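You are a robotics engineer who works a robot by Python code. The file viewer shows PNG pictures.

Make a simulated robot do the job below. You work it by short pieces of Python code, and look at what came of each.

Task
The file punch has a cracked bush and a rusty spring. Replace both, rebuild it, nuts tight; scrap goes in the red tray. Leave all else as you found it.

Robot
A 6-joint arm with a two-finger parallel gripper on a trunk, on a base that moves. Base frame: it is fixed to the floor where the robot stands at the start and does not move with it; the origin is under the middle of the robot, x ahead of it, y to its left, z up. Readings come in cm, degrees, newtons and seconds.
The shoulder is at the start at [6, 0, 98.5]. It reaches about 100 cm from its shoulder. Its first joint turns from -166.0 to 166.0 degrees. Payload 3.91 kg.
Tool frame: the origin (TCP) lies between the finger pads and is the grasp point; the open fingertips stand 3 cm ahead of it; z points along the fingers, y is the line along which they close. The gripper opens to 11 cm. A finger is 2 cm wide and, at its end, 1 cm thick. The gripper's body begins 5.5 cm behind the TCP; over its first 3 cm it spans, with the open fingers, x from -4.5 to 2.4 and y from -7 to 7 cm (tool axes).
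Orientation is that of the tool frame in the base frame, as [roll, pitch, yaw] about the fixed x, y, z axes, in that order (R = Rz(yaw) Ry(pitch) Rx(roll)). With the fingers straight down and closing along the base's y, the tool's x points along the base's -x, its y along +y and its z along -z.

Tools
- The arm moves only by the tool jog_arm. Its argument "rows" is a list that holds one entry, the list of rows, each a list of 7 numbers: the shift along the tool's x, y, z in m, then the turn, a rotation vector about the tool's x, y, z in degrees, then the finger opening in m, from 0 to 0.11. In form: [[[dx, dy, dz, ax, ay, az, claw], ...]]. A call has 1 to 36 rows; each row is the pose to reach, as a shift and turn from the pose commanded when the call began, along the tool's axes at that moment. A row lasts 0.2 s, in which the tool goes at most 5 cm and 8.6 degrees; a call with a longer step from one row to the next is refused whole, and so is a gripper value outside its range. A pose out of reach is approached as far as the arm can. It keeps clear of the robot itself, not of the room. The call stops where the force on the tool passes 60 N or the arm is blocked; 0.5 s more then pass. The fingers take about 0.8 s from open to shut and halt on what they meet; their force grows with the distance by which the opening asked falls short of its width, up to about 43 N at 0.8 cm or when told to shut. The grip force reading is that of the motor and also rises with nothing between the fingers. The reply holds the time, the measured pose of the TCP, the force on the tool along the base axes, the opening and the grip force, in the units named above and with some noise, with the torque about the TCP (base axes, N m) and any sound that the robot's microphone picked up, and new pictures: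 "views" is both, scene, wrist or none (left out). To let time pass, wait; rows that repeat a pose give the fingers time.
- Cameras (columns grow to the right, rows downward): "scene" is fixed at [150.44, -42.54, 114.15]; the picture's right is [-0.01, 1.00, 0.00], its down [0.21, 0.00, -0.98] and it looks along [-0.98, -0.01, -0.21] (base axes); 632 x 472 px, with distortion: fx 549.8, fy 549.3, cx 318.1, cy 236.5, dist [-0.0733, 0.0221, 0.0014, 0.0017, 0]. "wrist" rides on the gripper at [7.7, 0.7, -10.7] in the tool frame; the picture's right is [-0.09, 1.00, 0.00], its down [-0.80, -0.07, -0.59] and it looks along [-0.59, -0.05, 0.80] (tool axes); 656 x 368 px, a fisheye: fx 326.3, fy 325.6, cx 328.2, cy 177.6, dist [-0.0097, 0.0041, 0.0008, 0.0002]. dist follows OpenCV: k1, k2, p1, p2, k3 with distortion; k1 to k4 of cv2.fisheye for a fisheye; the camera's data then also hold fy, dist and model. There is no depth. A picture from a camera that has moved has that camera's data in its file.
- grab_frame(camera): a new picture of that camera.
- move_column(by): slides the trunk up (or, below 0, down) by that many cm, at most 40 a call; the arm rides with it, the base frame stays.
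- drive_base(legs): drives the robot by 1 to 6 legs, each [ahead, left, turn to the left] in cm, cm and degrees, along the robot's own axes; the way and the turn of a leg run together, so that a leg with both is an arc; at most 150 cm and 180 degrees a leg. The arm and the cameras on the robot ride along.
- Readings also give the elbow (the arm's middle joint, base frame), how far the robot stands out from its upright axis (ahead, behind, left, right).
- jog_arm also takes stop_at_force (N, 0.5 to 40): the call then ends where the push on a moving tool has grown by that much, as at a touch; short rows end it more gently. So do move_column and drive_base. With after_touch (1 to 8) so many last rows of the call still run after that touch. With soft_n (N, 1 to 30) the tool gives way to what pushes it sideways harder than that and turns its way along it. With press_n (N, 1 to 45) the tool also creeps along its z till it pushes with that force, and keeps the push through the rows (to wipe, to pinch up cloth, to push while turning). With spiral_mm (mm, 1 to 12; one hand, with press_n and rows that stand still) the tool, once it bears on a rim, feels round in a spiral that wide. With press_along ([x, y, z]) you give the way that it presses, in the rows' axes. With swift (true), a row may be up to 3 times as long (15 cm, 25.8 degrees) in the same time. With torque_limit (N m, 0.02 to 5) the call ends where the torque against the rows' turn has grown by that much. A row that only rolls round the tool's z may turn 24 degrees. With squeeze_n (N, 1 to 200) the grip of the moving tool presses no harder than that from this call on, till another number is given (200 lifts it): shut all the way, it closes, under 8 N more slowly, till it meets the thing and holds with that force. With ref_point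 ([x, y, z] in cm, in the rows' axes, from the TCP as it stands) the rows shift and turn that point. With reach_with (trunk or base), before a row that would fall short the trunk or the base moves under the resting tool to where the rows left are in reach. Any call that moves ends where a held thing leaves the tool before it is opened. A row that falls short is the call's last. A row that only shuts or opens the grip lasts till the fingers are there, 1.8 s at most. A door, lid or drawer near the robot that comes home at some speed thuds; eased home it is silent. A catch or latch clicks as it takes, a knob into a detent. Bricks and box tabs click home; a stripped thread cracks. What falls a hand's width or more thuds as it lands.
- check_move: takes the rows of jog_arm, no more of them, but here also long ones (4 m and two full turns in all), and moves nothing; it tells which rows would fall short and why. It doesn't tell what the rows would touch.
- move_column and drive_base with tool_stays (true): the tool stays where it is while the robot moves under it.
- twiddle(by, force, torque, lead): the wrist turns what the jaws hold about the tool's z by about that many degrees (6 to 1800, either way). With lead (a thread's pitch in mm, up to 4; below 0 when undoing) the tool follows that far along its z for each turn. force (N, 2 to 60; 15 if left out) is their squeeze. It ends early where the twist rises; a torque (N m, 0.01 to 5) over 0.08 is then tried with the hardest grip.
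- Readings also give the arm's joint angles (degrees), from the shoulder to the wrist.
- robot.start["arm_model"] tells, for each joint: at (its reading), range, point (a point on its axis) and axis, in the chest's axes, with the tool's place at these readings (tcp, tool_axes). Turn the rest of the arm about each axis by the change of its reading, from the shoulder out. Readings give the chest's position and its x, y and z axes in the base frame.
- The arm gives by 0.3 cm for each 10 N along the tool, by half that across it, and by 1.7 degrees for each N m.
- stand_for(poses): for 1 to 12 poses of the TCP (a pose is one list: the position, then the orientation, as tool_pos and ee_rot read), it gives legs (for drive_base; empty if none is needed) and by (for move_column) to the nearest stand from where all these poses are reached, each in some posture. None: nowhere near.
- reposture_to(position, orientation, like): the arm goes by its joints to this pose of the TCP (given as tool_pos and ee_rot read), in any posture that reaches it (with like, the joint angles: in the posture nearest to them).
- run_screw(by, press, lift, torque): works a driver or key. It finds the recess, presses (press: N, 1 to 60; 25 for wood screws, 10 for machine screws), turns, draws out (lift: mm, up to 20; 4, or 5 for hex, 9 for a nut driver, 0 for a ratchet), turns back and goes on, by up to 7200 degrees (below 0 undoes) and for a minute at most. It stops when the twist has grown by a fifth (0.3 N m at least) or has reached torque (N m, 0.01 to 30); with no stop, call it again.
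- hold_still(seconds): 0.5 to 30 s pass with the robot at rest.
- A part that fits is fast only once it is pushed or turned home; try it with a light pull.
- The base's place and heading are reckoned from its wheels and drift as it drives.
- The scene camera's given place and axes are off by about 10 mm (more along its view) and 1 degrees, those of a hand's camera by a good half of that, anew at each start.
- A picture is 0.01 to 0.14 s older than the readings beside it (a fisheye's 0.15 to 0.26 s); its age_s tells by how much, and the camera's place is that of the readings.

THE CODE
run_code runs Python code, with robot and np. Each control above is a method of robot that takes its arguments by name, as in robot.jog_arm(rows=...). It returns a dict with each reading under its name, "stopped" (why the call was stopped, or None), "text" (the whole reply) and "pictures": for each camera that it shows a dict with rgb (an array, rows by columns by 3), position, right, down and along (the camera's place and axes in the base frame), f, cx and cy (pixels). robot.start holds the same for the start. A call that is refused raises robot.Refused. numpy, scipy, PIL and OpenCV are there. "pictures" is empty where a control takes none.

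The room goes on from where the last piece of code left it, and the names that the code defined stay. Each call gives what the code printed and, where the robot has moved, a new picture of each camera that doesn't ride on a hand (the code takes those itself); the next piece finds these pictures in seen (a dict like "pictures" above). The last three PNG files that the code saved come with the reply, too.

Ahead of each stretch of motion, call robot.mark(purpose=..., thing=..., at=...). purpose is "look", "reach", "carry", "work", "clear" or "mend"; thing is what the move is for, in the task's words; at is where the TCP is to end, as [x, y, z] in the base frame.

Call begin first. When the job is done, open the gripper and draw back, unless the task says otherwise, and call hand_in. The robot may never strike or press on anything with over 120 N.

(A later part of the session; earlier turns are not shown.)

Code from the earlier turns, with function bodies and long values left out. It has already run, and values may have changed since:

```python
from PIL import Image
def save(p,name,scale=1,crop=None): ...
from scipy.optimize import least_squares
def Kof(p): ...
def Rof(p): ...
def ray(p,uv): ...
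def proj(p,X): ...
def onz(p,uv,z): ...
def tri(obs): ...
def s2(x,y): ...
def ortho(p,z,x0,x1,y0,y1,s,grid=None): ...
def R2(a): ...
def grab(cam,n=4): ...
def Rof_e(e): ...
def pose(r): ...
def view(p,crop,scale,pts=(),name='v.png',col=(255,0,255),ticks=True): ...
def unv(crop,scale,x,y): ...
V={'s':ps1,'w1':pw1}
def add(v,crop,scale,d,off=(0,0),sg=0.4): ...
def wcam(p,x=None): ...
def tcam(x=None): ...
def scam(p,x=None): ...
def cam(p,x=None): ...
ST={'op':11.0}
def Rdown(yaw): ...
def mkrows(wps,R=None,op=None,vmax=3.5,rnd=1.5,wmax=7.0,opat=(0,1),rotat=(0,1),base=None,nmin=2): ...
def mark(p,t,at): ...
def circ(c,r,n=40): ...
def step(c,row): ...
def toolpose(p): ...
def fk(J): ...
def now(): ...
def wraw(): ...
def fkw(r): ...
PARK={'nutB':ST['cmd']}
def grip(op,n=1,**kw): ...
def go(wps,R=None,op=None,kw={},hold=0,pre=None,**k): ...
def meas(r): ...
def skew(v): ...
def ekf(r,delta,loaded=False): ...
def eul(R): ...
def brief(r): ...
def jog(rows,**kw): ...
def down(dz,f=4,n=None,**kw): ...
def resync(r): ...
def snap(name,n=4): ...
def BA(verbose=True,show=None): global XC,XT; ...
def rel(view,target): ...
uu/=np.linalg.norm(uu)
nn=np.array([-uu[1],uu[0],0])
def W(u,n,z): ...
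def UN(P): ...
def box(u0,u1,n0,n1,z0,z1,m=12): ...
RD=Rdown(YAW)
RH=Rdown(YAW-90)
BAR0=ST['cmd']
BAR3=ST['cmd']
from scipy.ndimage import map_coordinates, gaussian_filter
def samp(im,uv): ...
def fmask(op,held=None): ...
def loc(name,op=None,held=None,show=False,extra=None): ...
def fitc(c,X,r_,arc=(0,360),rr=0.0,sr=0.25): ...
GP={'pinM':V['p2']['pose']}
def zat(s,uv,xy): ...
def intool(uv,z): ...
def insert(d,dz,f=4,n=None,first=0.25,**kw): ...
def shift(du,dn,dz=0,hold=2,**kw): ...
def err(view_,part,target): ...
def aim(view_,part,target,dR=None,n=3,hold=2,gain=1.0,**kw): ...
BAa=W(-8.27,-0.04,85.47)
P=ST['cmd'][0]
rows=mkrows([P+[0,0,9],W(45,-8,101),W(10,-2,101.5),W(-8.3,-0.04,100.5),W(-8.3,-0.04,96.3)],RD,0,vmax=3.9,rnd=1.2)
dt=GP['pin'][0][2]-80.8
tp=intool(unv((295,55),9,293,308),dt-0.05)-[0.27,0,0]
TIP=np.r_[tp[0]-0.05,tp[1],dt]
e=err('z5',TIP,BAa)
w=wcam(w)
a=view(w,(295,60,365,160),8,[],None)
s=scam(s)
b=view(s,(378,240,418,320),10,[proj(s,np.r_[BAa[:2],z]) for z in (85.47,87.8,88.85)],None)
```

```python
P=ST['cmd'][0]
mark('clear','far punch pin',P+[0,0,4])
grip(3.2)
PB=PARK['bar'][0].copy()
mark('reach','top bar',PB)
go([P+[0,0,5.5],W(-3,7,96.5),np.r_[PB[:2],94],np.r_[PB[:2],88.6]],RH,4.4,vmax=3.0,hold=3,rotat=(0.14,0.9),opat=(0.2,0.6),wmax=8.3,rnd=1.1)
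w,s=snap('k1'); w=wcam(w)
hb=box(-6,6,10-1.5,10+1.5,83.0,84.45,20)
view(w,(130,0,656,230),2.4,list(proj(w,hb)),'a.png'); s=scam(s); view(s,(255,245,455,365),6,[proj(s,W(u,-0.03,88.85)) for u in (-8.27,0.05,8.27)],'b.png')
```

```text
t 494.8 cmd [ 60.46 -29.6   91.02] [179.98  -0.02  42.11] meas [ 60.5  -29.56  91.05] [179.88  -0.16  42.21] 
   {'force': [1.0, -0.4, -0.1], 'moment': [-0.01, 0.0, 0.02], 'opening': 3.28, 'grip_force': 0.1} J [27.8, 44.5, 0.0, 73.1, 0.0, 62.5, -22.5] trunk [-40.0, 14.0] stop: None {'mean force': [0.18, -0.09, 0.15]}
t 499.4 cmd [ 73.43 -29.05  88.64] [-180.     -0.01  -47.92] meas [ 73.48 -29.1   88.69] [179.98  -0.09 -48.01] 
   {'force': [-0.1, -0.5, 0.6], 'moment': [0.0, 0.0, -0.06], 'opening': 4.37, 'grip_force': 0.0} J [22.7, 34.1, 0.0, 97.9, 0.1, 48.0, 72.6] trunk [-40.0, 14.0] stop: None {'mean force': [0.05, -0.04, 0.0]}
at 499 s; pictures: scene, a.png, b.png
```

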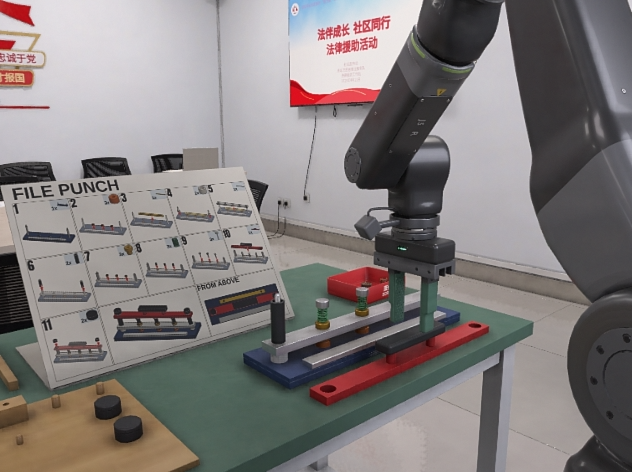

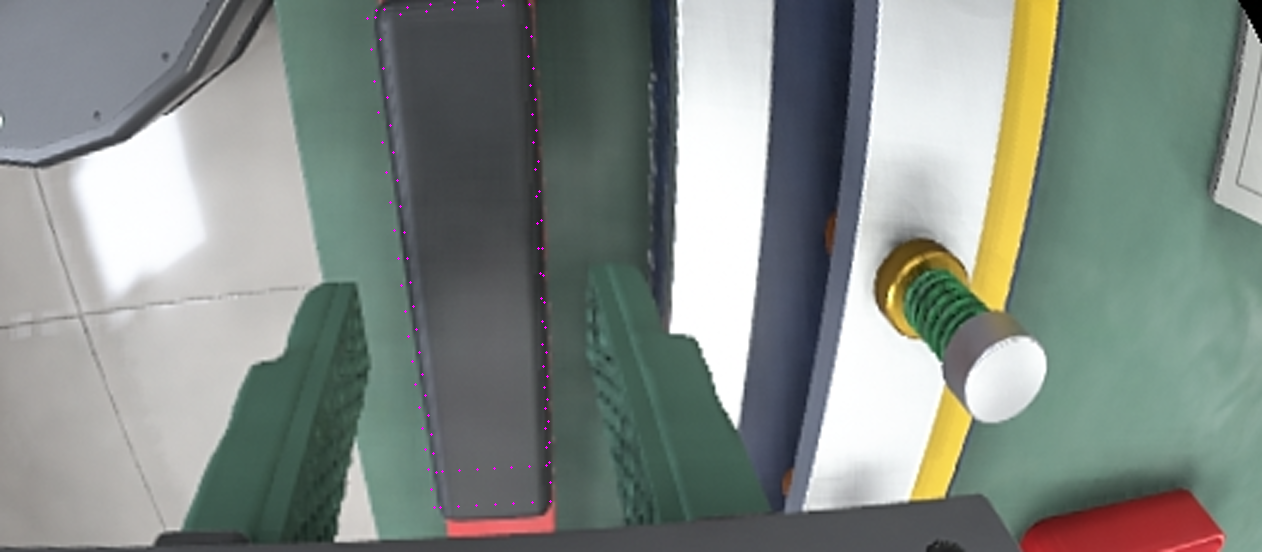

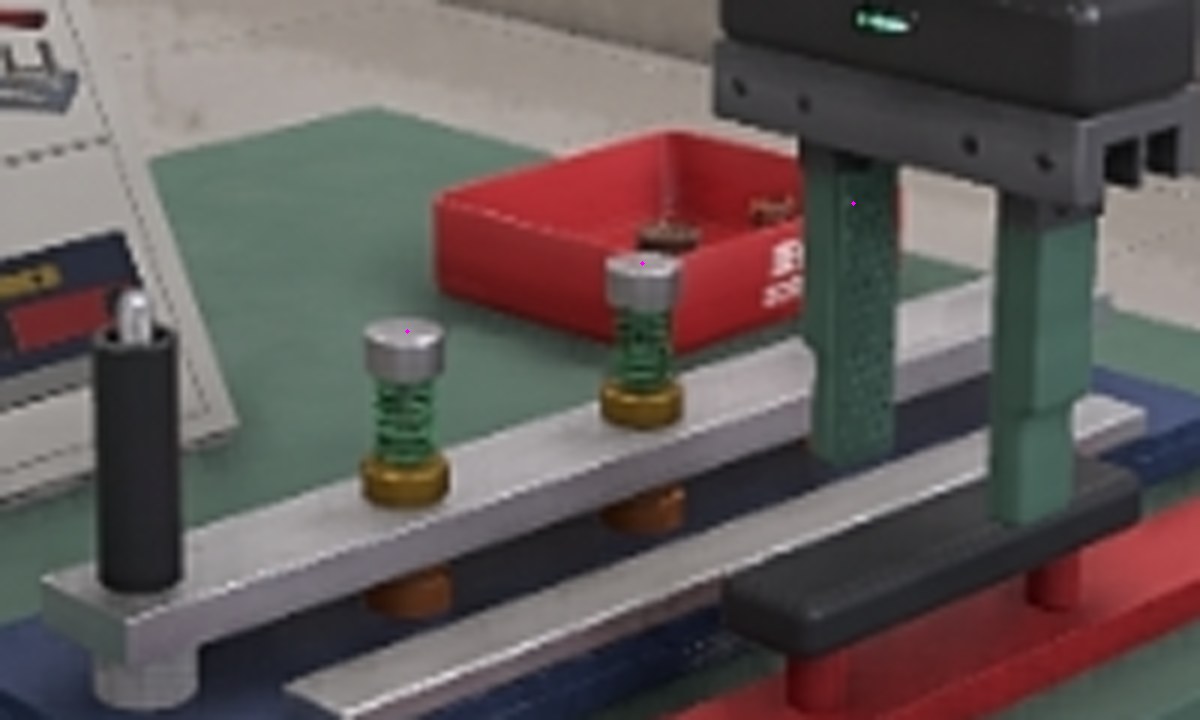

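```python
go([np.r_[PB[:2],84.92]],None,4.2,vmax=1.8)
grip(0,2,squeeze_n=200)
w,s=snap('k2')
mark('carry','top bar',BAR0[0])
P=ST['cmd'][0]; T=BAR3[0]
go([P+[0,0,10.5],W(0,5.5,98.6),T+[0,0,1.5],T],None,0,vmax=2.2,rnd=1.0,hold=3)
w,s=snap('k3')
def cmp(n1,n2,crop,sc,name):
    a=view(V[n1],crop,sc,[],None); b=view(V[n2],crop,sc,[],None); Image.fromarray(np.hstack([a,b])).save(name)
cmp('sbar3','sk3',(255,268,305,320),12,'a.png'); cmp('sbar3','sk3',(405,235,455,275),12,'b.png'); cmp('bar3','k3',(200,0,480,230),2.3,'c.png')
```

```text
t 500.6 cmd [ 73.39 -29.    84.94] [-179.99   -0.02  -47.92] meas [ 73.35 -28.98  84.97] [-179.89   -0.2   -48.01] 
   {'force': [1.0, 0.2, 0.3], 'moment': [0.0, 0.02, -0.02], 'opening': 4.16, 'grip_force': 0.0} J [22.9, 38.4, 0.0, 98.8, 0.2, 42.9, 72.4] trunk [-40.0, 14.0] stop: None {}
t 501.8 cmd [ 73.37 -29.    84.93] [-179.99   -0.02  -47.93] meas [ 73.32 -28.99  84.89] [-179.97   -0.01  -48.06] 
   {'force': [1.9, 0.2, -0.1], 'moment': [0.26, 0.25, -0.11], 'opening': 3.0, 'grip_force': 43.0} J [22.8, 38.4, 0.0, 99.0, 0.0, 42.6, 72.7] trunk [-40.0, 14.0] stop: None {'mean force': [0.44, 0.05, 0.1]}
t 505.5 cmd [ 66.09 -35.71  96.99] [-179.99   -0.02  -47.93] meas [ 66.04 -35.86  96.9 ] [-179.94   -0.11  -48.  ] 
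   {'force': [0.1, 0.4, -4.6], 'moment': [-0.01, 0.0, 0.03], 'opening': 3.0, 'grip_force': 43.1} J [19.4, 36.3, 0.0, 76.6, 0.1, 67.1, 76.0] trunk [-40.0, 14.0] stop: None {'mean force': [0.15, 0.03, -4.85]}
at 506 s; pictures: scene, a.png, b.png, c.png
```

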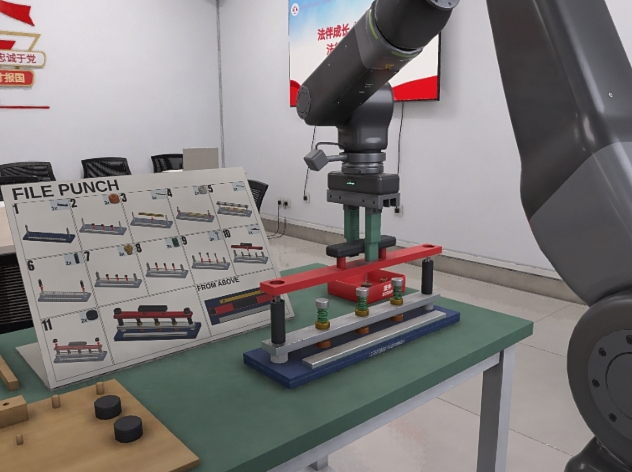

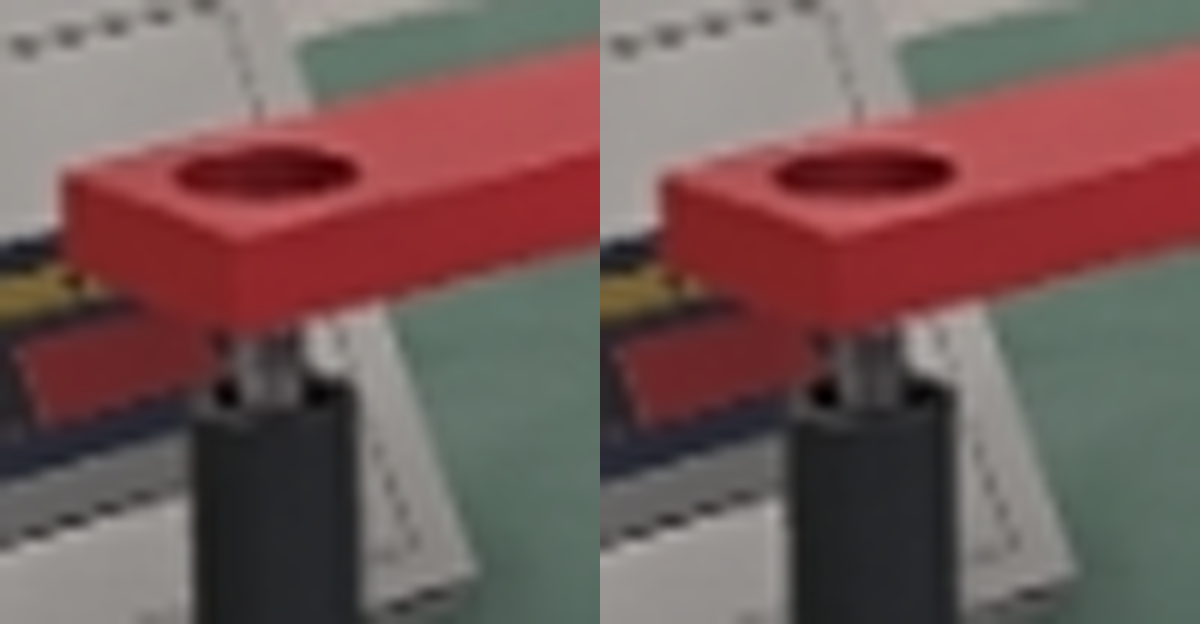

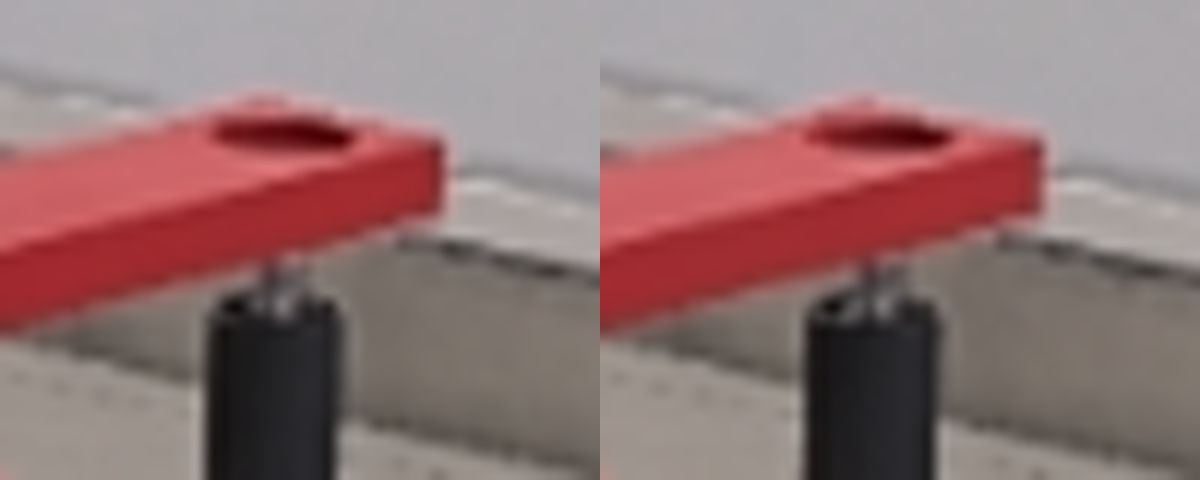

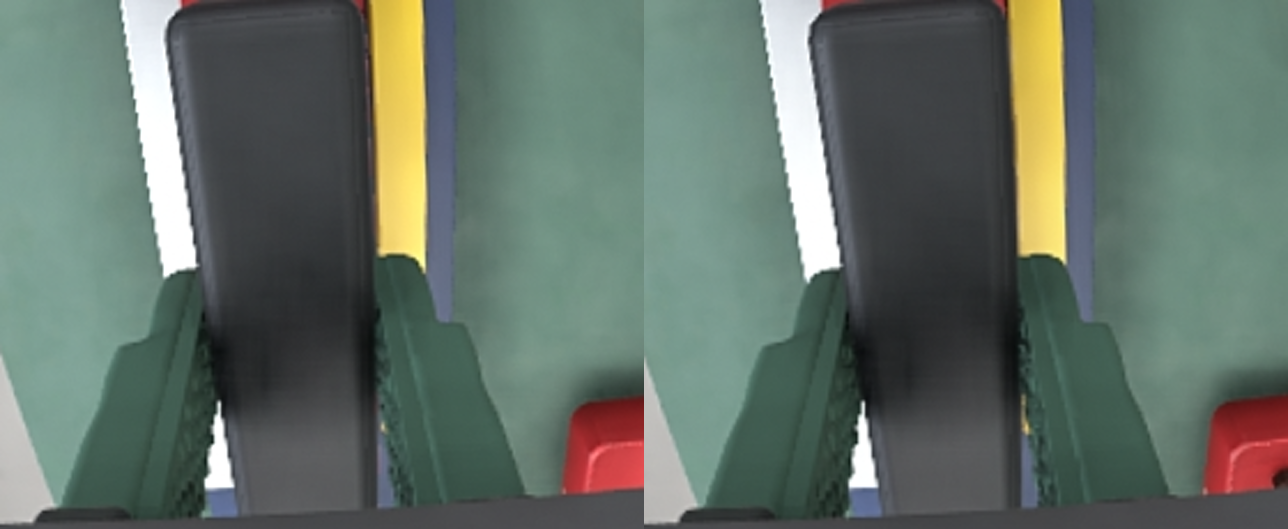

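```python
def reg(n1,n2,crop,rng=3):
    A=gaussian_filter(V[n1]['rgb'].astype(float),(0.7,0.7,0)); B=gaussian_filter(V[n2]['rgb'].astype(float),(0.7,0.7,0))
    g=np.stack(np.meshgrid(np.arange(crop[0],crop[2]),np.arange(crop[1],crop[3])),-1).reshape(-1,2).astype(float); a=samp(A,g); a=(a-a.mean(0))
    def f(d): b=samp(B,g+d[:2]); return ((b-b.mean(0))*d[2]-a).ravel()
    return least_squares(f,[0.01,0.01,1],diff_step=None,x_scale=1,method='lm',).x.round(2)
print('scene B hole',reg('sbar3','sk3',(266,279,289,287)),'A hole',reg('sbar3','sk3',(420,243,437,249)),'sleeveB',reg('sbar3','sk3',(268,305,288,318)))
print('wrist handle',reg('bar3','k3',(270,0,300,20)),reg('bar3','k3',(335,0,357,20)))
print('strip edge',reg('bar3','k3',(245,5,265,40)),'strip end',reg('bar3','k3',(291,203,298,222)),'yellow',reg('bar3','k3',(375,5,408,100)),'tray',reg('bar3','k3',(440,168,470,205)),'card',reg('bar3','k3',(490,0,560,70)))
m=np.zeros((368,656),bool); m[:, 268:367]=True; m[0:230,262:270]=False
for n_ in ('bar0','bar3','k3'): 
    loc(n_,3.0,extra=m)
```

```text
scene B hole [-0.19  0.01  0.97] A hole [-0.16  0.09  1.06] sleeveB [-0.32  0.13  1.01]
wrist handle [-0.5   1.    1.01] [-0.56  0.76  1.01]
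strip edge [-1.45  2.23  1.02] strip end [ 0.08 -0.35  0.99] yellow [-2.11  4.68  1.02] tray [-1.3  -0.63  1.06] card [-2.23 -0.62  1.05]
numpy/_core/fromnumeric.py:3860: RuntimeWarning: Mean of empty slice.
  return _methods._mean(a, axis=axis, dtype=dtype,
numpy/_core/_methods.py:144: RuntimeWarning: invalid value encountered in scalar divide
  ret = ret.dtype.type(ret / rcount)
bar0 loc [ 0.06  0.06 93.82] [-179.99   -0.    -47.91] d [0. 0. 0. 0. 0. 0.] n 0 med nan
bar3 loc [ 0.08  0.01 96.95] [-179.9    -0.03  -47.9 ] d [0. 0. 0. 0. 0. 0.] n 0 med nan
k3 loc [ 0.08 -0.04 96.95] [-179.97   -0.06  -47.96] d [0. 0. 0. 0. 0. 0.] n 0 med nan
at 506 s; pictures: none, as the robot has not moved
```

```python
r=insert(0.06*nn,3.7,f=6,n=16,first=0.03)
w,s=snap('k4')
cmp('sbar0','sk4',(255,280,305,330),12,'a.png'); cmp('sbar0','sk4',(405,245,455,285),12,'b.png')
```

```text
t 509.4 cmd [ 66.1  -35.68  93.92] [-179.99   -0.02  -47.93] meas [ 66.06 -35.69  93.88] [-179.93   -0.06  -48.01] 
   {'force': [-0.5, -0.3, -3.6], 'moment': [0.02, 0.05, -0.03], 'opening': 3.0, 'grip_force': 42.8} J [19.5, 38.5, 0.0, 78.7, 0.0, 62.8, 76.0] trunk [-40.0, 14.0] stop: stopped in row 17: the force on the tool changed by as much as was asked; the commanded pose now lies on the row's line, as far along as the tool got {}
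at 509 s; pictures: scene, a.png, b.png
```

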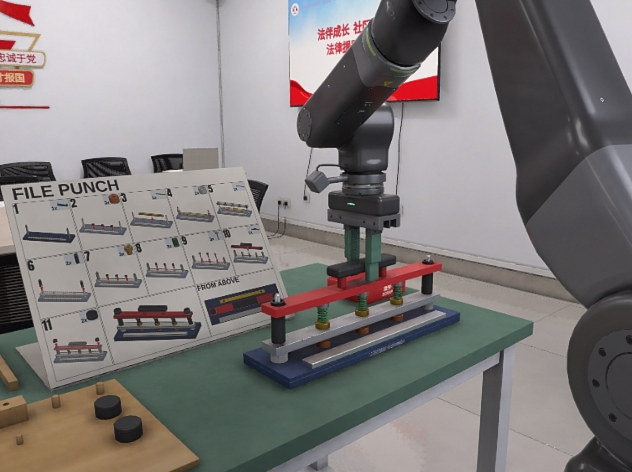

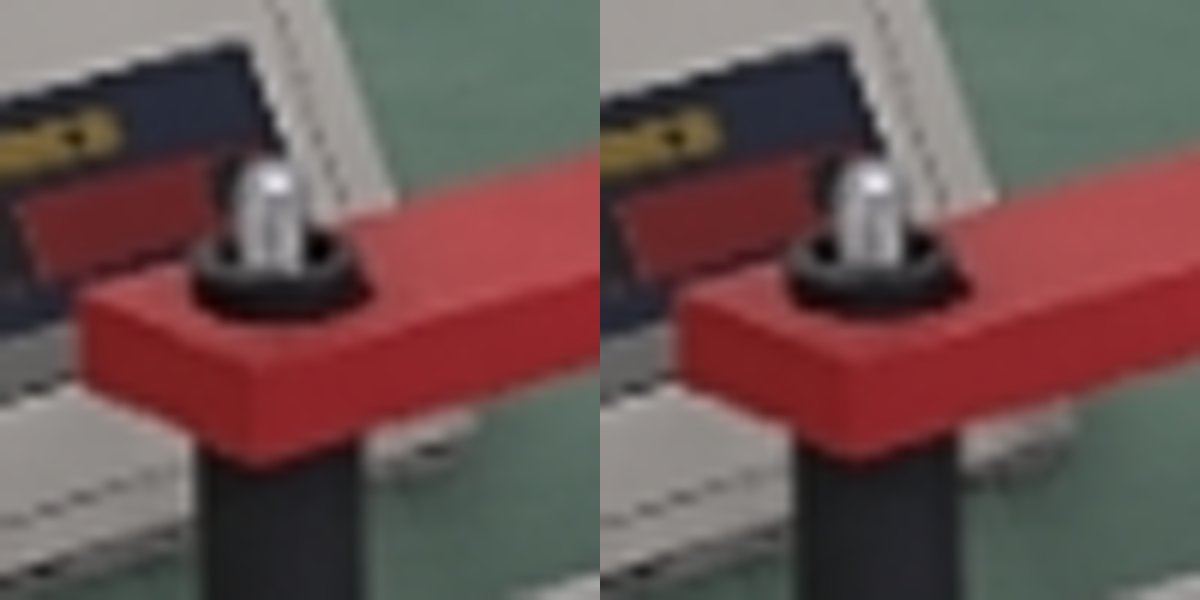

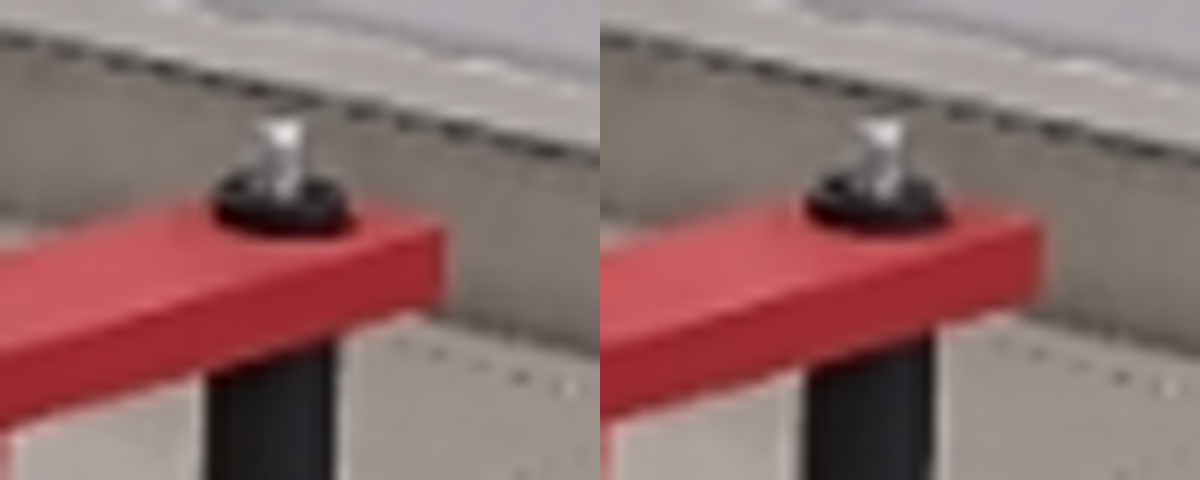

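```python
P=ST['cmd'][0]
mark('clear','top bar',P+[0,0,4])
grip(4.4)
PN=PARK['nutA'][0].copy()
mark('reach','far nut',PN)
go([P+[0,0,5.5],W(18,-1,100),np.r_[PN[:2],95],np.r_[PN[:2],87.0]],RD,4.6,vmax=3.6,hold=3,rotat=(0.1,0.85),wmax=8.3,rnd=1.2)
w,s=snap('m1'); w=wcam(w); P,R=w['pose']
c,rr=fitc(w,np.r_[PN[:2],82.42],1.5,arc=(70,290),rr=0.03,sr=0.4); print(UN(c),rr,R.T@(c-P))
view(w,(280,60,380,160),5,list(proj(w,circ(c,rr,20))),'a.png'); view(s,(255,245,455,365),6,[],'b.png')
```

```text
t 510.2 cmd [ 66.11 -35.68  93.92] [-179.98   -0.02  -47.94] meas [ 66.14 -35.66  93.93] [-179.9   -0.1  -48. ] 
   {'force': [0.1, 0.9, -0.6], 'moment': [0.0, -0.01, 0.0], 'opening': 4.39, 'grip_force': 0.1} J [19.5, 38.5, 0.0, 78.8, 0.0, 62.8, 75.9] trunk [-40.0, 14.0] stop: None {'mean force': [-0.04, -0.38, -1.0]}
t 515.7 cmd [ 90.25 -67.34  86.91] [180.    -0.01  42.09] meas [ 90.22 -67.34  86.88] [179.89  -0.14  42.22] 
   {'force': [-0.3, 0.1, 0.3], 'moment': [0.0, 0.02, -0.02], 'opening': 4.57, 'grip_force': 0.0} J [-22.4, 47.9, 0.0, 74.7, 0.2, 57.4, 27.5] trunk [-40.0, 14.0] stop: None {'mean force': [-0.01, 0.04, -0.17]}
[39.6567 -3.1507 82.42  ] 1.5 [ 0.1004 -0.0473  4.4756]
at 516 s; pictures: scene, a.png, b.png
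```

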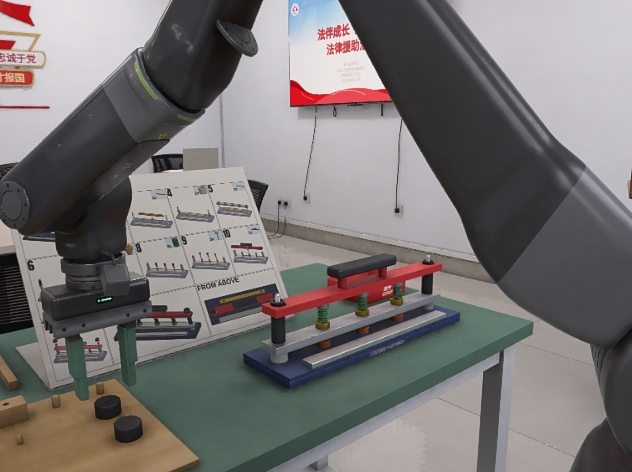

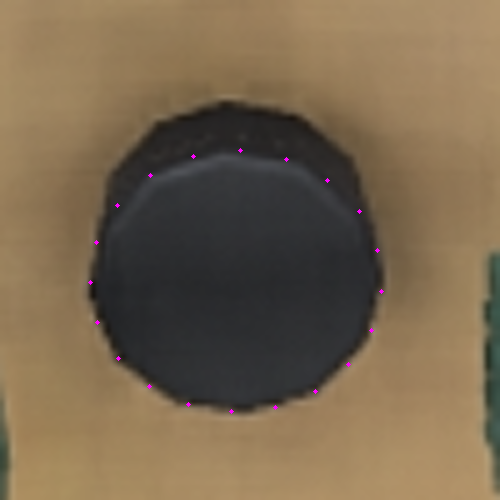

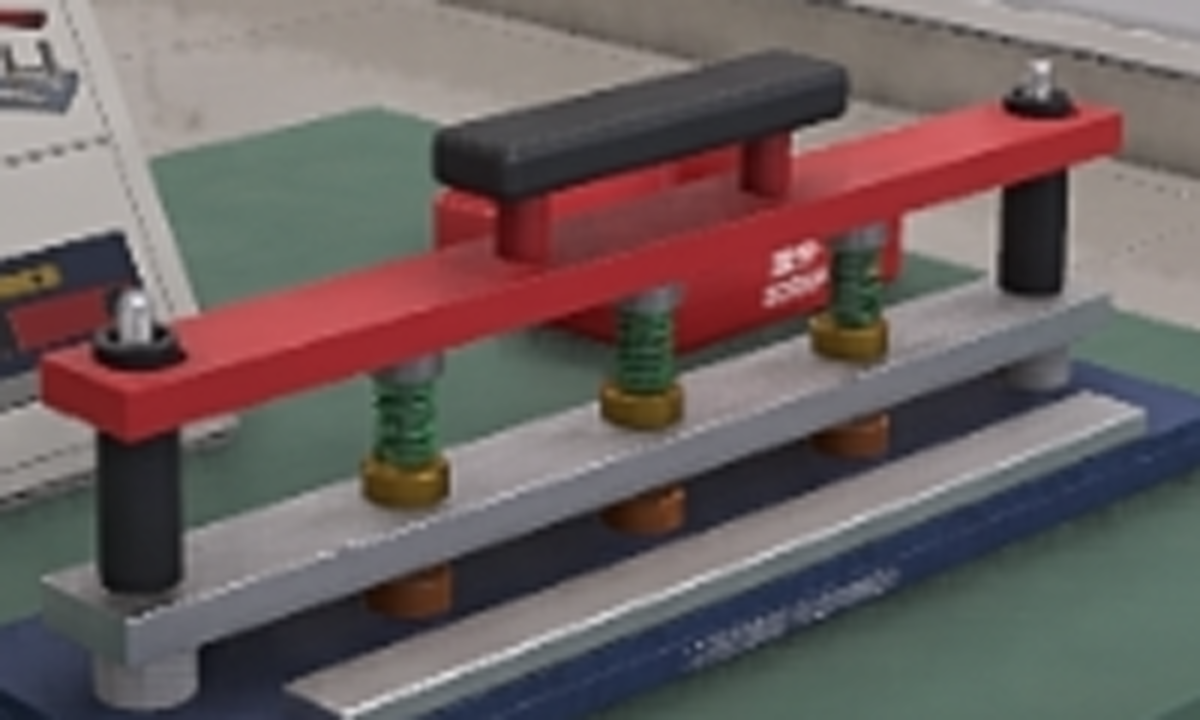

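```python
for n_,u_ in (('w7',-16.47),('w6',-16.47),('w3',16.47)):
    c,rr=fitc(wcam(V[n_]),W(u_,0,92.07),1.5,arc=(70,290),sr=0.3); print(n_,UN(c))
go([ST['cmd'][0]+0.0*uu+0.09*nn+[0,0,83.93-P[2]]],None,4.2,vmax=1.5)
grip(0,1,squeeze_n=25)
w,s=snap('m2'); GP['nut']=V['m2']['pose']
SA=W(-16.47,-0.03,91.53)
mark('carry','far nut',np.r_[SA[:2],94.2])
P=ST['cmd'][0]
go([P+[0,0,11],W(26,-2,100.5),W(-8,0,100.5),np.r_[SA[:2],99.5],np.r_[SA[:2],95.6]],RD,0,vmax=3.8,hold=3,rnd=1.2)
w,s=snap('m3'); loc('m3',held=(1.6,1.4,3.3)); w=wcam(w); P,R=w['pose']
dn=GP['nut'][0][2]-80.78
c,rr=fitc(w,P+R@[0,0,dn-1.65],1.5,arc=(110,250),sr=0.3); NUT=np.r_[(R.T@(c-P))[:2],dn]; print(NUT); e=err('m3',NUT,SA)
a=view(w,(275,70,385,185),5,list(proj(w,circ(c,rr,20))),None); s=scam(s); b=view(s,(405,228,455,278),11.5,[proj(s,SA)],None); Image.fromarray(np.hstack([a,b])).save('a.png')
```

```text
w7 [-16.5   -0.24  92.07]
w6 [-16.505  -0.145  92.07 ]
w3 [16.465 -0.14  92.07 ]
t 516.7 cmd [ 90.34 -67.29  83.94] [180.   -0.   42.1] meas [ 90.38 -67.3   83.93] [179.98   0.13  42.27] 
   {'force': [0.5, 0.0, -0.3], 'moment': [0.0, 0.06, -0.02], 'opening': 4.22, 'grip_force': 0.0} J [-22.6, 50.3, 0.0, 76.0, -0.1, 53.5, 27.8] trunk [-40.0, 14.0] stop: None {}
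t 518.1 cmd [ 90.36 -67.29  83.94] [179.99   0.    42.11] meas [ 90.4  -67.3   83.95] [179.94   0.08  42.25] 
   {'force': [0.3, 0.4, -0.1], 'moment': [0.0, -0.01, 0.04], 'opening': 3.0, 'grip_force': 24.9} J [-22.6, 50.3, 0.0, 76.0, 0.0, 53.5, 27.8] trunk [-40.0, 14.0] stop: None {'mean force': [-0.17, -0.18, 0.04]}
t 524.8 cmd [ 55.03 -23.65  95.56] [179.99  -0.    42.1 ] meas [ 55.04 -23.68  95.55] [179.87  -0.    42.26] 
   {'force': [-0.2, 0.3, -0.6], 'moment': [0.02, -0.03, 0.02], 'opening': 3.0, 'grip_force': 25.1} J [34.8, 46.5, 0.0, 61.1, 0.1, 72.4, -29.6] trunk [-40.0, 14.0] stop: None {'mean force': [0.1, -0.37, -0.07]}
m3 loc [-16.37  -0.2   95.6 ] [-179.96   -0.11   42.21] d [-0.12 -0.02  0.05  0.15 -0.01  0.03] n 153 med 0.2
[-0.175  -0.0004  3.166 ]
err u,n,z -0.1 0.34 -0.91
at 525 s; pictures: scene, a.png
```

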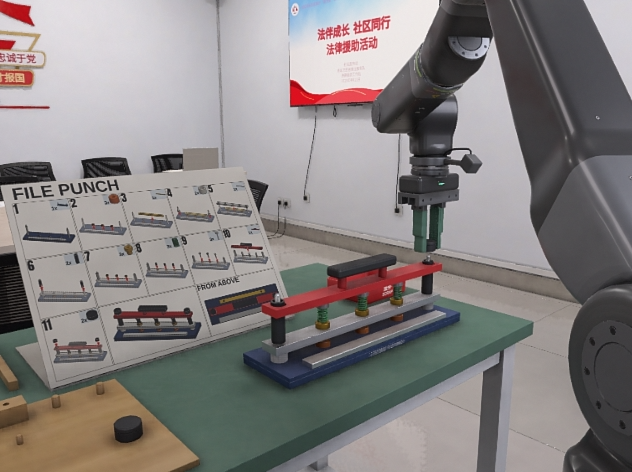

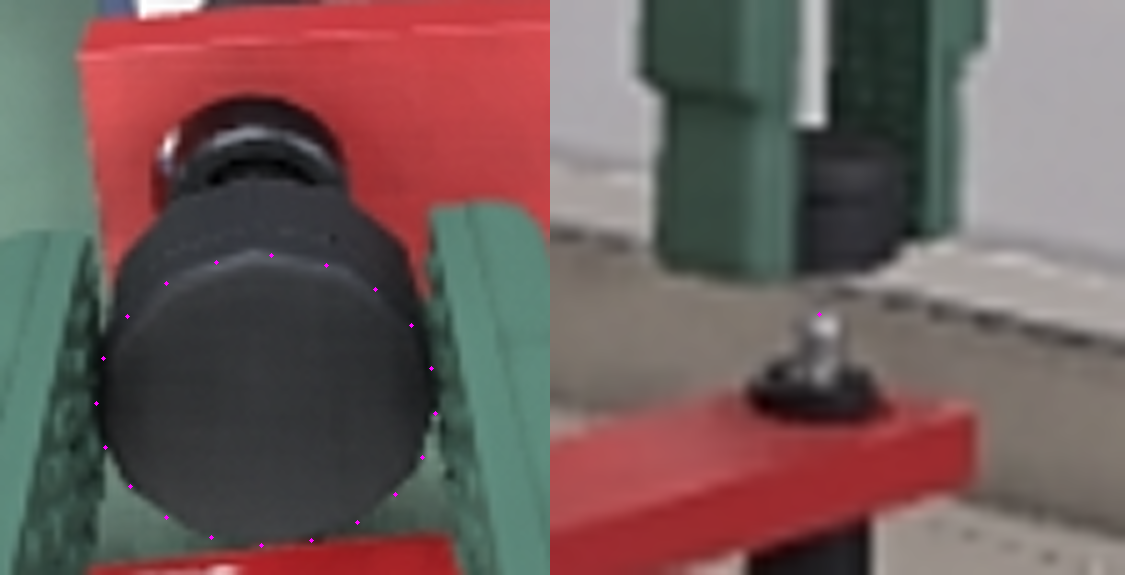

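```python
NUT=np.array([-0.11,0,dn]); SA=W(-16.49,-0.08,91.53)
e=err('m3',NUT,SA)
shift(e@uu-0.15,e@nn+0.04,-0.6,hold=3)
w,s=snap('m4'); loc('m4',held=(1.6,1.4,3.3)); e=err('m4',NUT,SA)
a=view(w,(275,70,385,185),5,[],None); s=scam(s); b=view(s,(405,228,455,278),11.5,[proj(s,SA)],None); Image.fromarray(np.hstack([a,b])).save('a.png')
```

```text
err u,n,z -0.12 0.23 -0.91
t 525.7 cmd [ 55.   -23.31  94.99] [179.99   0.    42.11] meas [ 54.96 -23.35  95.02] [179.99   0.04  42.22] 
   {'force': [-0.3, -0.8, -0.1], 'moment': [-0.02, -0.04, -0.02], 'opening': 3.0, 'grip_force': 24.8} J [35.2, 46.8, 0.0, 61.4, 0.1, 71.7, -30.0] trunk [-40.0, 14.0] stop: None {'mean force': [-0.05, 0.21, -0.31]}
m4 loc [-16.56  -0.03  95.02] [-179.89   -0.14   42.23] d [-0.06 -0.1   0.01  0.19 -0.04  0.07] n 150 med 0.2
err u,n,z 0.07 0.05 -0.32
at 526 s; pictures: scene, a.png
```

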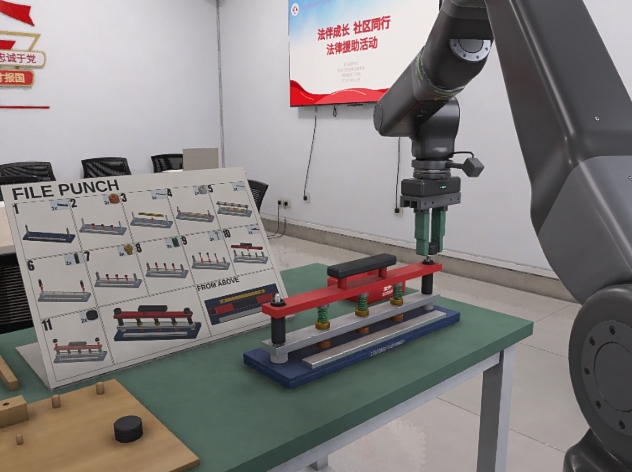

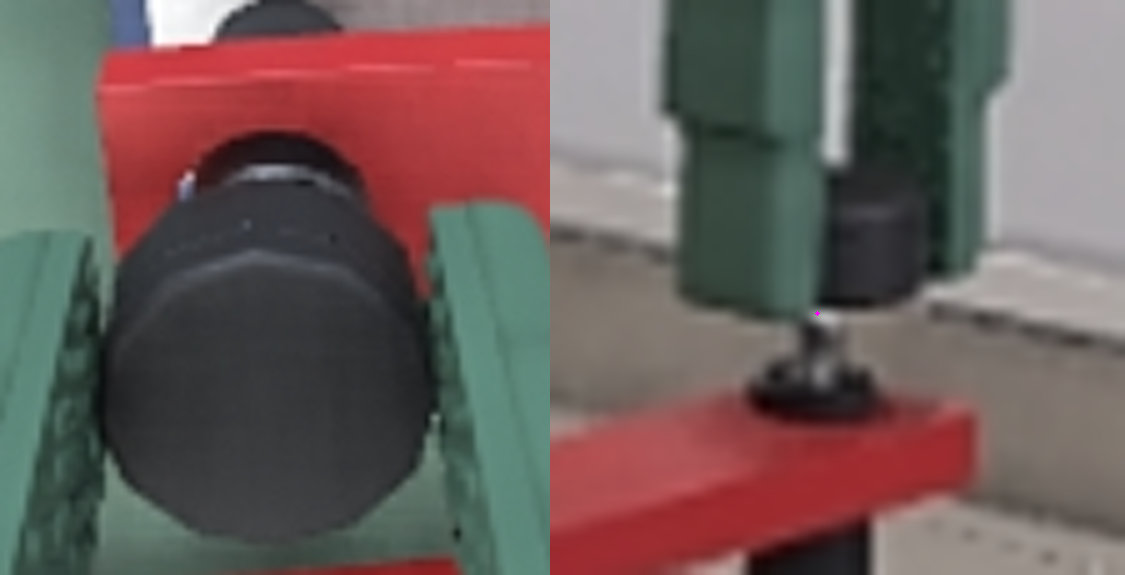

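```python
r=insert(0.03*uu+0.03*nn,1.5,f=5,n=9,first=0.03)
w,s=snap('m5'); loc('m5',held=(1.6,1.4,3.3)); e=err('m5',NUT,SA)
a=view(w,(275,70,385,185),5,[],None); s=scam(s); b=view(s,(405,228,455,278),11.5,[],None); Image.fromarray(np.hstack([a,b])).save('a.png')
```

```text
t 527.5 cmd [ 55.05 -23.28  94.55] [179.99   0.01  42.11] meas [ 55.07 -23.23  94.57] [179.91   0.2   42.19] 
   {'force': [-1.1, -2.0, 1.8], 'moment': [-0.08, 0.04, 0.04], 'opening': 3.0, 'grip_force': 25.2} J [35.3, 46.9, 0.0, 62.0, 0.2, 70.9, -30.1] trunk [-40.0, 14.0] stop: stopped in row 6: the force on the tool changed by as much as was asked; the commanded pose now lies on the row's line, as far along as the tool got {}
m5 loc [-16.54   0.08  94.58] [-179.93   -0.07   42.2 ] d [-0.06 -0.11  0.02  0.21 -0.05  0.04] n 144 med 0.18
err u,n,z 0.06 -0.05 0.11
at 527 s; pictures: scene, a.png
```

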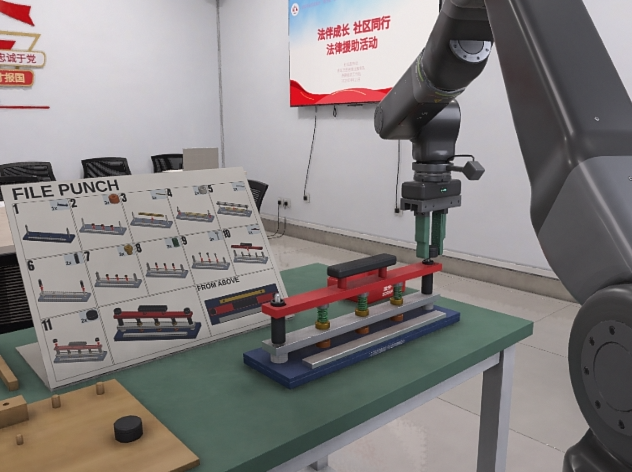

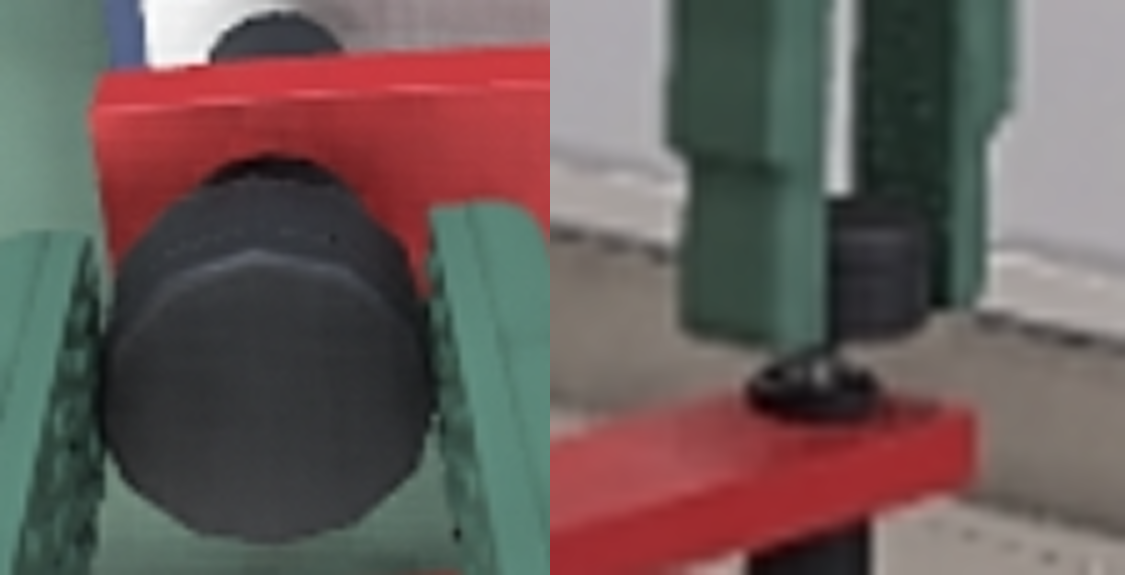

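```python
r=insert(0.04*uu-0.11*nn,0.9,f=5,n=7,first=0.0)
w,s=snap('m6'); loc('m6',held=(1.6,1.4,3.3)); e=err('m6',NUT,SA)
a=view(w,(275,70,385,185),5,[],None); s=scam(s); b=view(s,(405,228,455,278),11.5,[],None); Image.fromarray(np.hstack([a,b])).save('a.png')
```

```text
t 529.0 cmd [ 54.99 -23.35  94.53] [179.98   0.02  42.12] meas [ 54.98 -23.24  94.53] [179.85   0.15  42.2 ] 
   {'force': [-1.2, -2.0, 0.4], 'moment': [-0.09, 0.03, 0.01], 'opening': 3.0, 'grip_force': 25.5} J [35.3, 47.0, 0.0, 61.9, 0.2, 71.0, -30.1] trunk [-40.0, 14.0] stop: stopped in row 5: the force on the tool changed by as much as was asked; the commanded pose now lies on the row's line, as far along as the tool got {}
m6 loc [-16.57   0.05  94.62] [-179.9    -0.13   42.18] d [-0.01 -0.07  0.08  0.28 -0.04  0.02] n 141 med 0.13
err u,n,z 0.08 -0.03 0.08
at 529 s; pictures: scene, a.png
```

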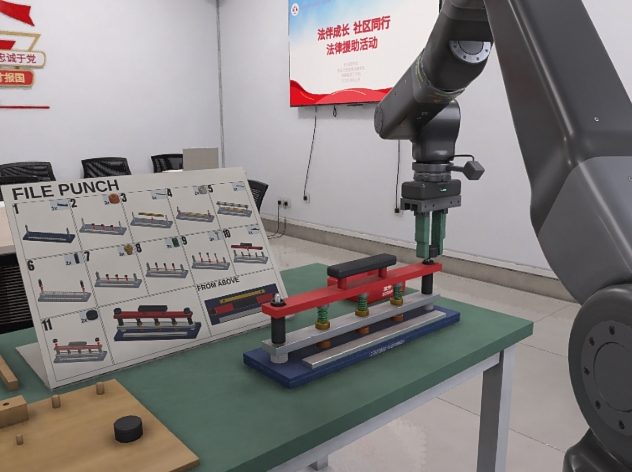

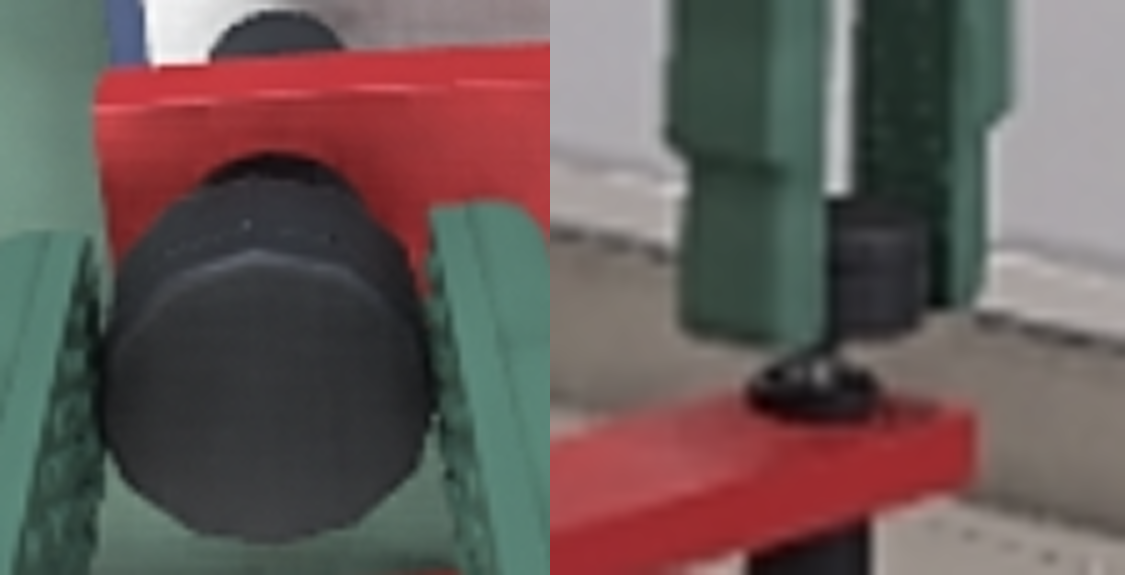

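```python
r=jog([[0,0,0,0,0,0,0]]*3,press_n=7,spiral_mm=2,squeeze_n=35); print(r['text'].split('chest axes')[1])
w,s=snap('m7'); loc('m7',held=(1.6,1.4,3.3)); e=err('m7',NUT,SA)
a=view(w,(275,70,385,185),5,[],None); s=scam(s); b=view(s,(405,228,455,278),11.5,[],None); Image.fromarray(np.hstack([a,b])).save('a.png')
```

```text
t 534.7 cmd [ 55.03 -23.37  94.2 ] [179.98   0.02  42.13] meas [ 55.01 -23.38  94.21] [179.9    0.04  42.27] 
   {'force': [-2.9, -2.2, 0.1], 'moment': [-0.02, -0.02, 0.01], 'opening': 3.01, 'grip_force': 33.7} J [35.1, 47.2, 0.0, 62.1, 0.1, 70.6, -30.0] trunk [-40.0, 14.0] stop: stopped in row 3: it sank and bears again, or is held from two sides; the commanded pose is now the measured one {'mean force': [-0.4, -1.49, 6.04], 'the tool went since the first touch': [-0.01, -0.17, -0.37]}
: [[-0.6762, -0.7367, -0.0016], [0.7367, -0.6762, 0.0014], [-0.0021, -0.0003, 1.0]]
stopped in row 3: it sank and bears again, or is held from two sides; the commanded pose is now the measured one
m7 loc [-16.45   0.03  94.19] [179.97  -0.06  42.29] d [ 0.01 -0.1  -0.01  0.09 -0.04  0.09] n 141 med 0.19
err u,n,z -0.04 -0.0 0.5
at 535 s; pictures: scene, a.png
```

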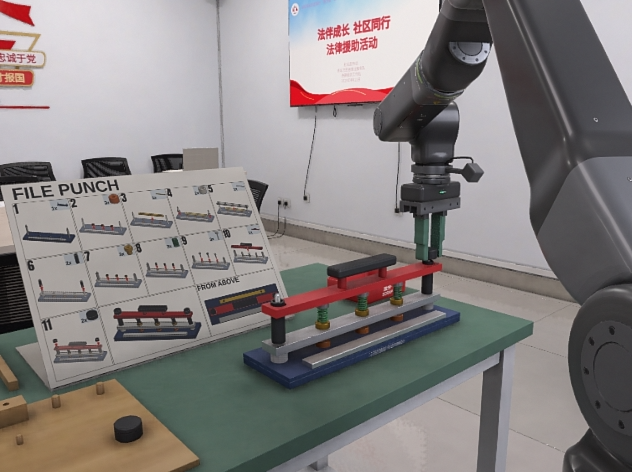

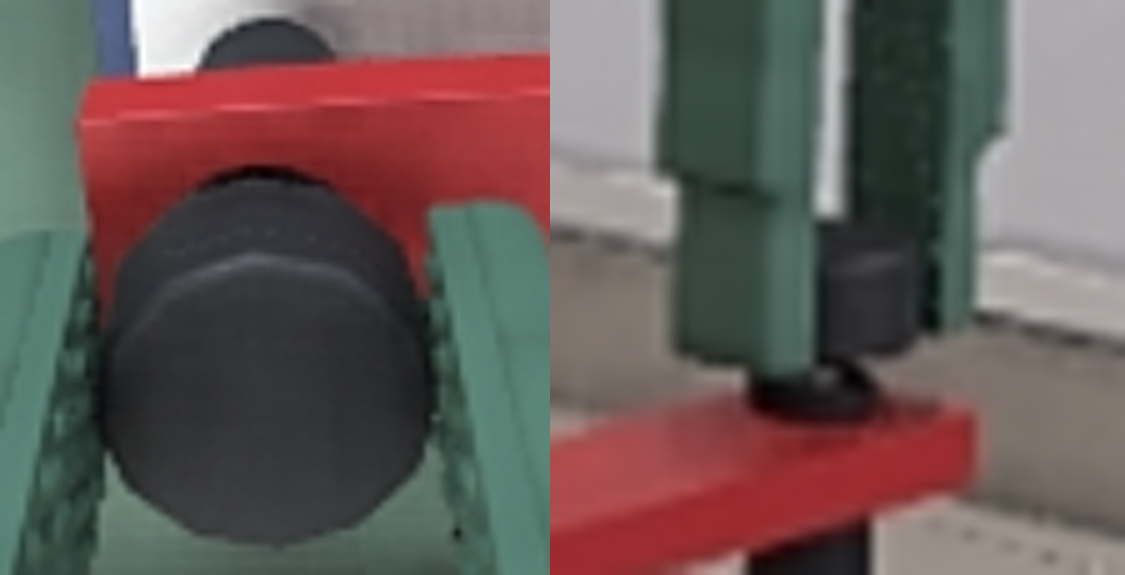

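```python
mark('work','far nut',np.r_[SA[:2],93.7])
r=robot.twiddle(by=1800,force=20,torque=0.9,lead=1.25); brief(r)
w,s=snap('m8')
a=view(w,(275,70,385,185),5,[],None); b=view(s,(405,228,455,278),11.5,[],None); Image.fromarray(np.hstack([a,b])).save('a.png')
```

```text
t 595.6 cmd [ 55.03 -23.37  94.2 ] [179.98   0.02  42.13] meas [ 54.97 -23.56  93.85] [ 179.5    -0.52 -137.37] 
   {'force': [-0.3, 0.2, 0.0], 'moment': [0.0, 0.04, 0.0], 'opening': 4.63, 'grip_force': 0.1} J [34.9, 47.3, 0.0, 62.7, -0.2, 69.3, 150.0] trunk [-40.0, 14.0] stop: None {'mean force': [-0.26, 0.14, -0.07], 'fingers rolled': 1080.0, 'strokes': 7}
at 596 s; pictures: scene, a.png
```

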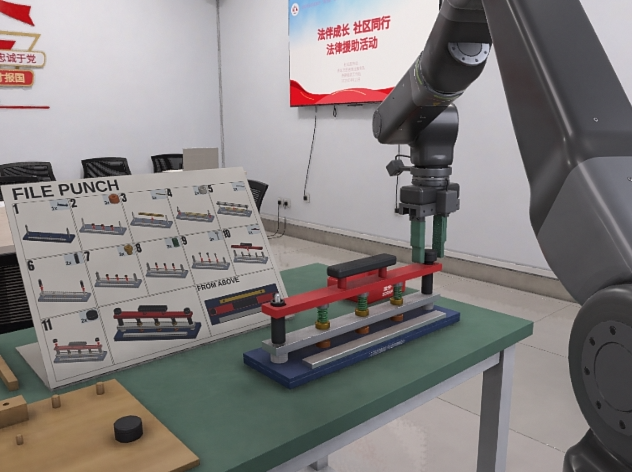

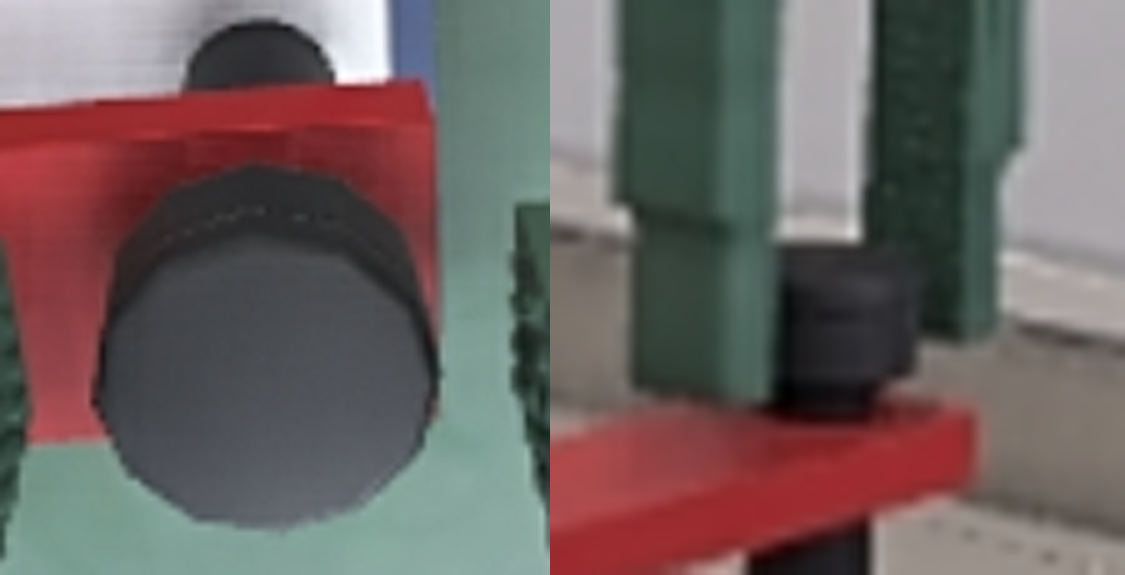

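```python
r=robot.twiddle(by=1080,force=20,torque=0.9,lead=1.25); brief(r); print(r['text'].split('chest axes')[1])
w,s=snap('m9')
a=view(w,(275,70,385,185),5,[],None); b=view(s,(405,228,455,278),11.5,[],None); c_=view(V['s'],(415,228,445,278),11.5,[],None); Image.fromarray(np.hstack([a,b,c_])).save('a.png')
```

```text
t 662.5 cmd [ 55.03 -23.37  94.2 ] [179.98   0.02  42.13] meas [ 55.05 -23.47  93.64] [179.18   1.   -25.82] 
   {'force': [0.4, -0.7, 0.3], 'moment': [0.01, -0.02, -0.04], 'opening': 4.66, 'grip_force': 0.0} J [35.0, 47.1, 0.0, 63.4, 0.0, 68.2, 38.3] trunk [-40.0, 14.0] stop: it turns too hard, or the strokes slip, at about 0.51 N m {'mean force': [0.04, 0.22, -0.08], 'fingers rolled': 568.0, 'strokes': 8}
: [[-0.676, -0.7369, -0.0012], [0.7369, -0.676, 0.0013], [-0.0018, 0.0, 1.0]]
fingers rolled: 568.0
strokes: 8
stopped: it turns too hard, or the strokes slip, at about 0.51 N m
at 663 s; pictures: scene, a.png
```

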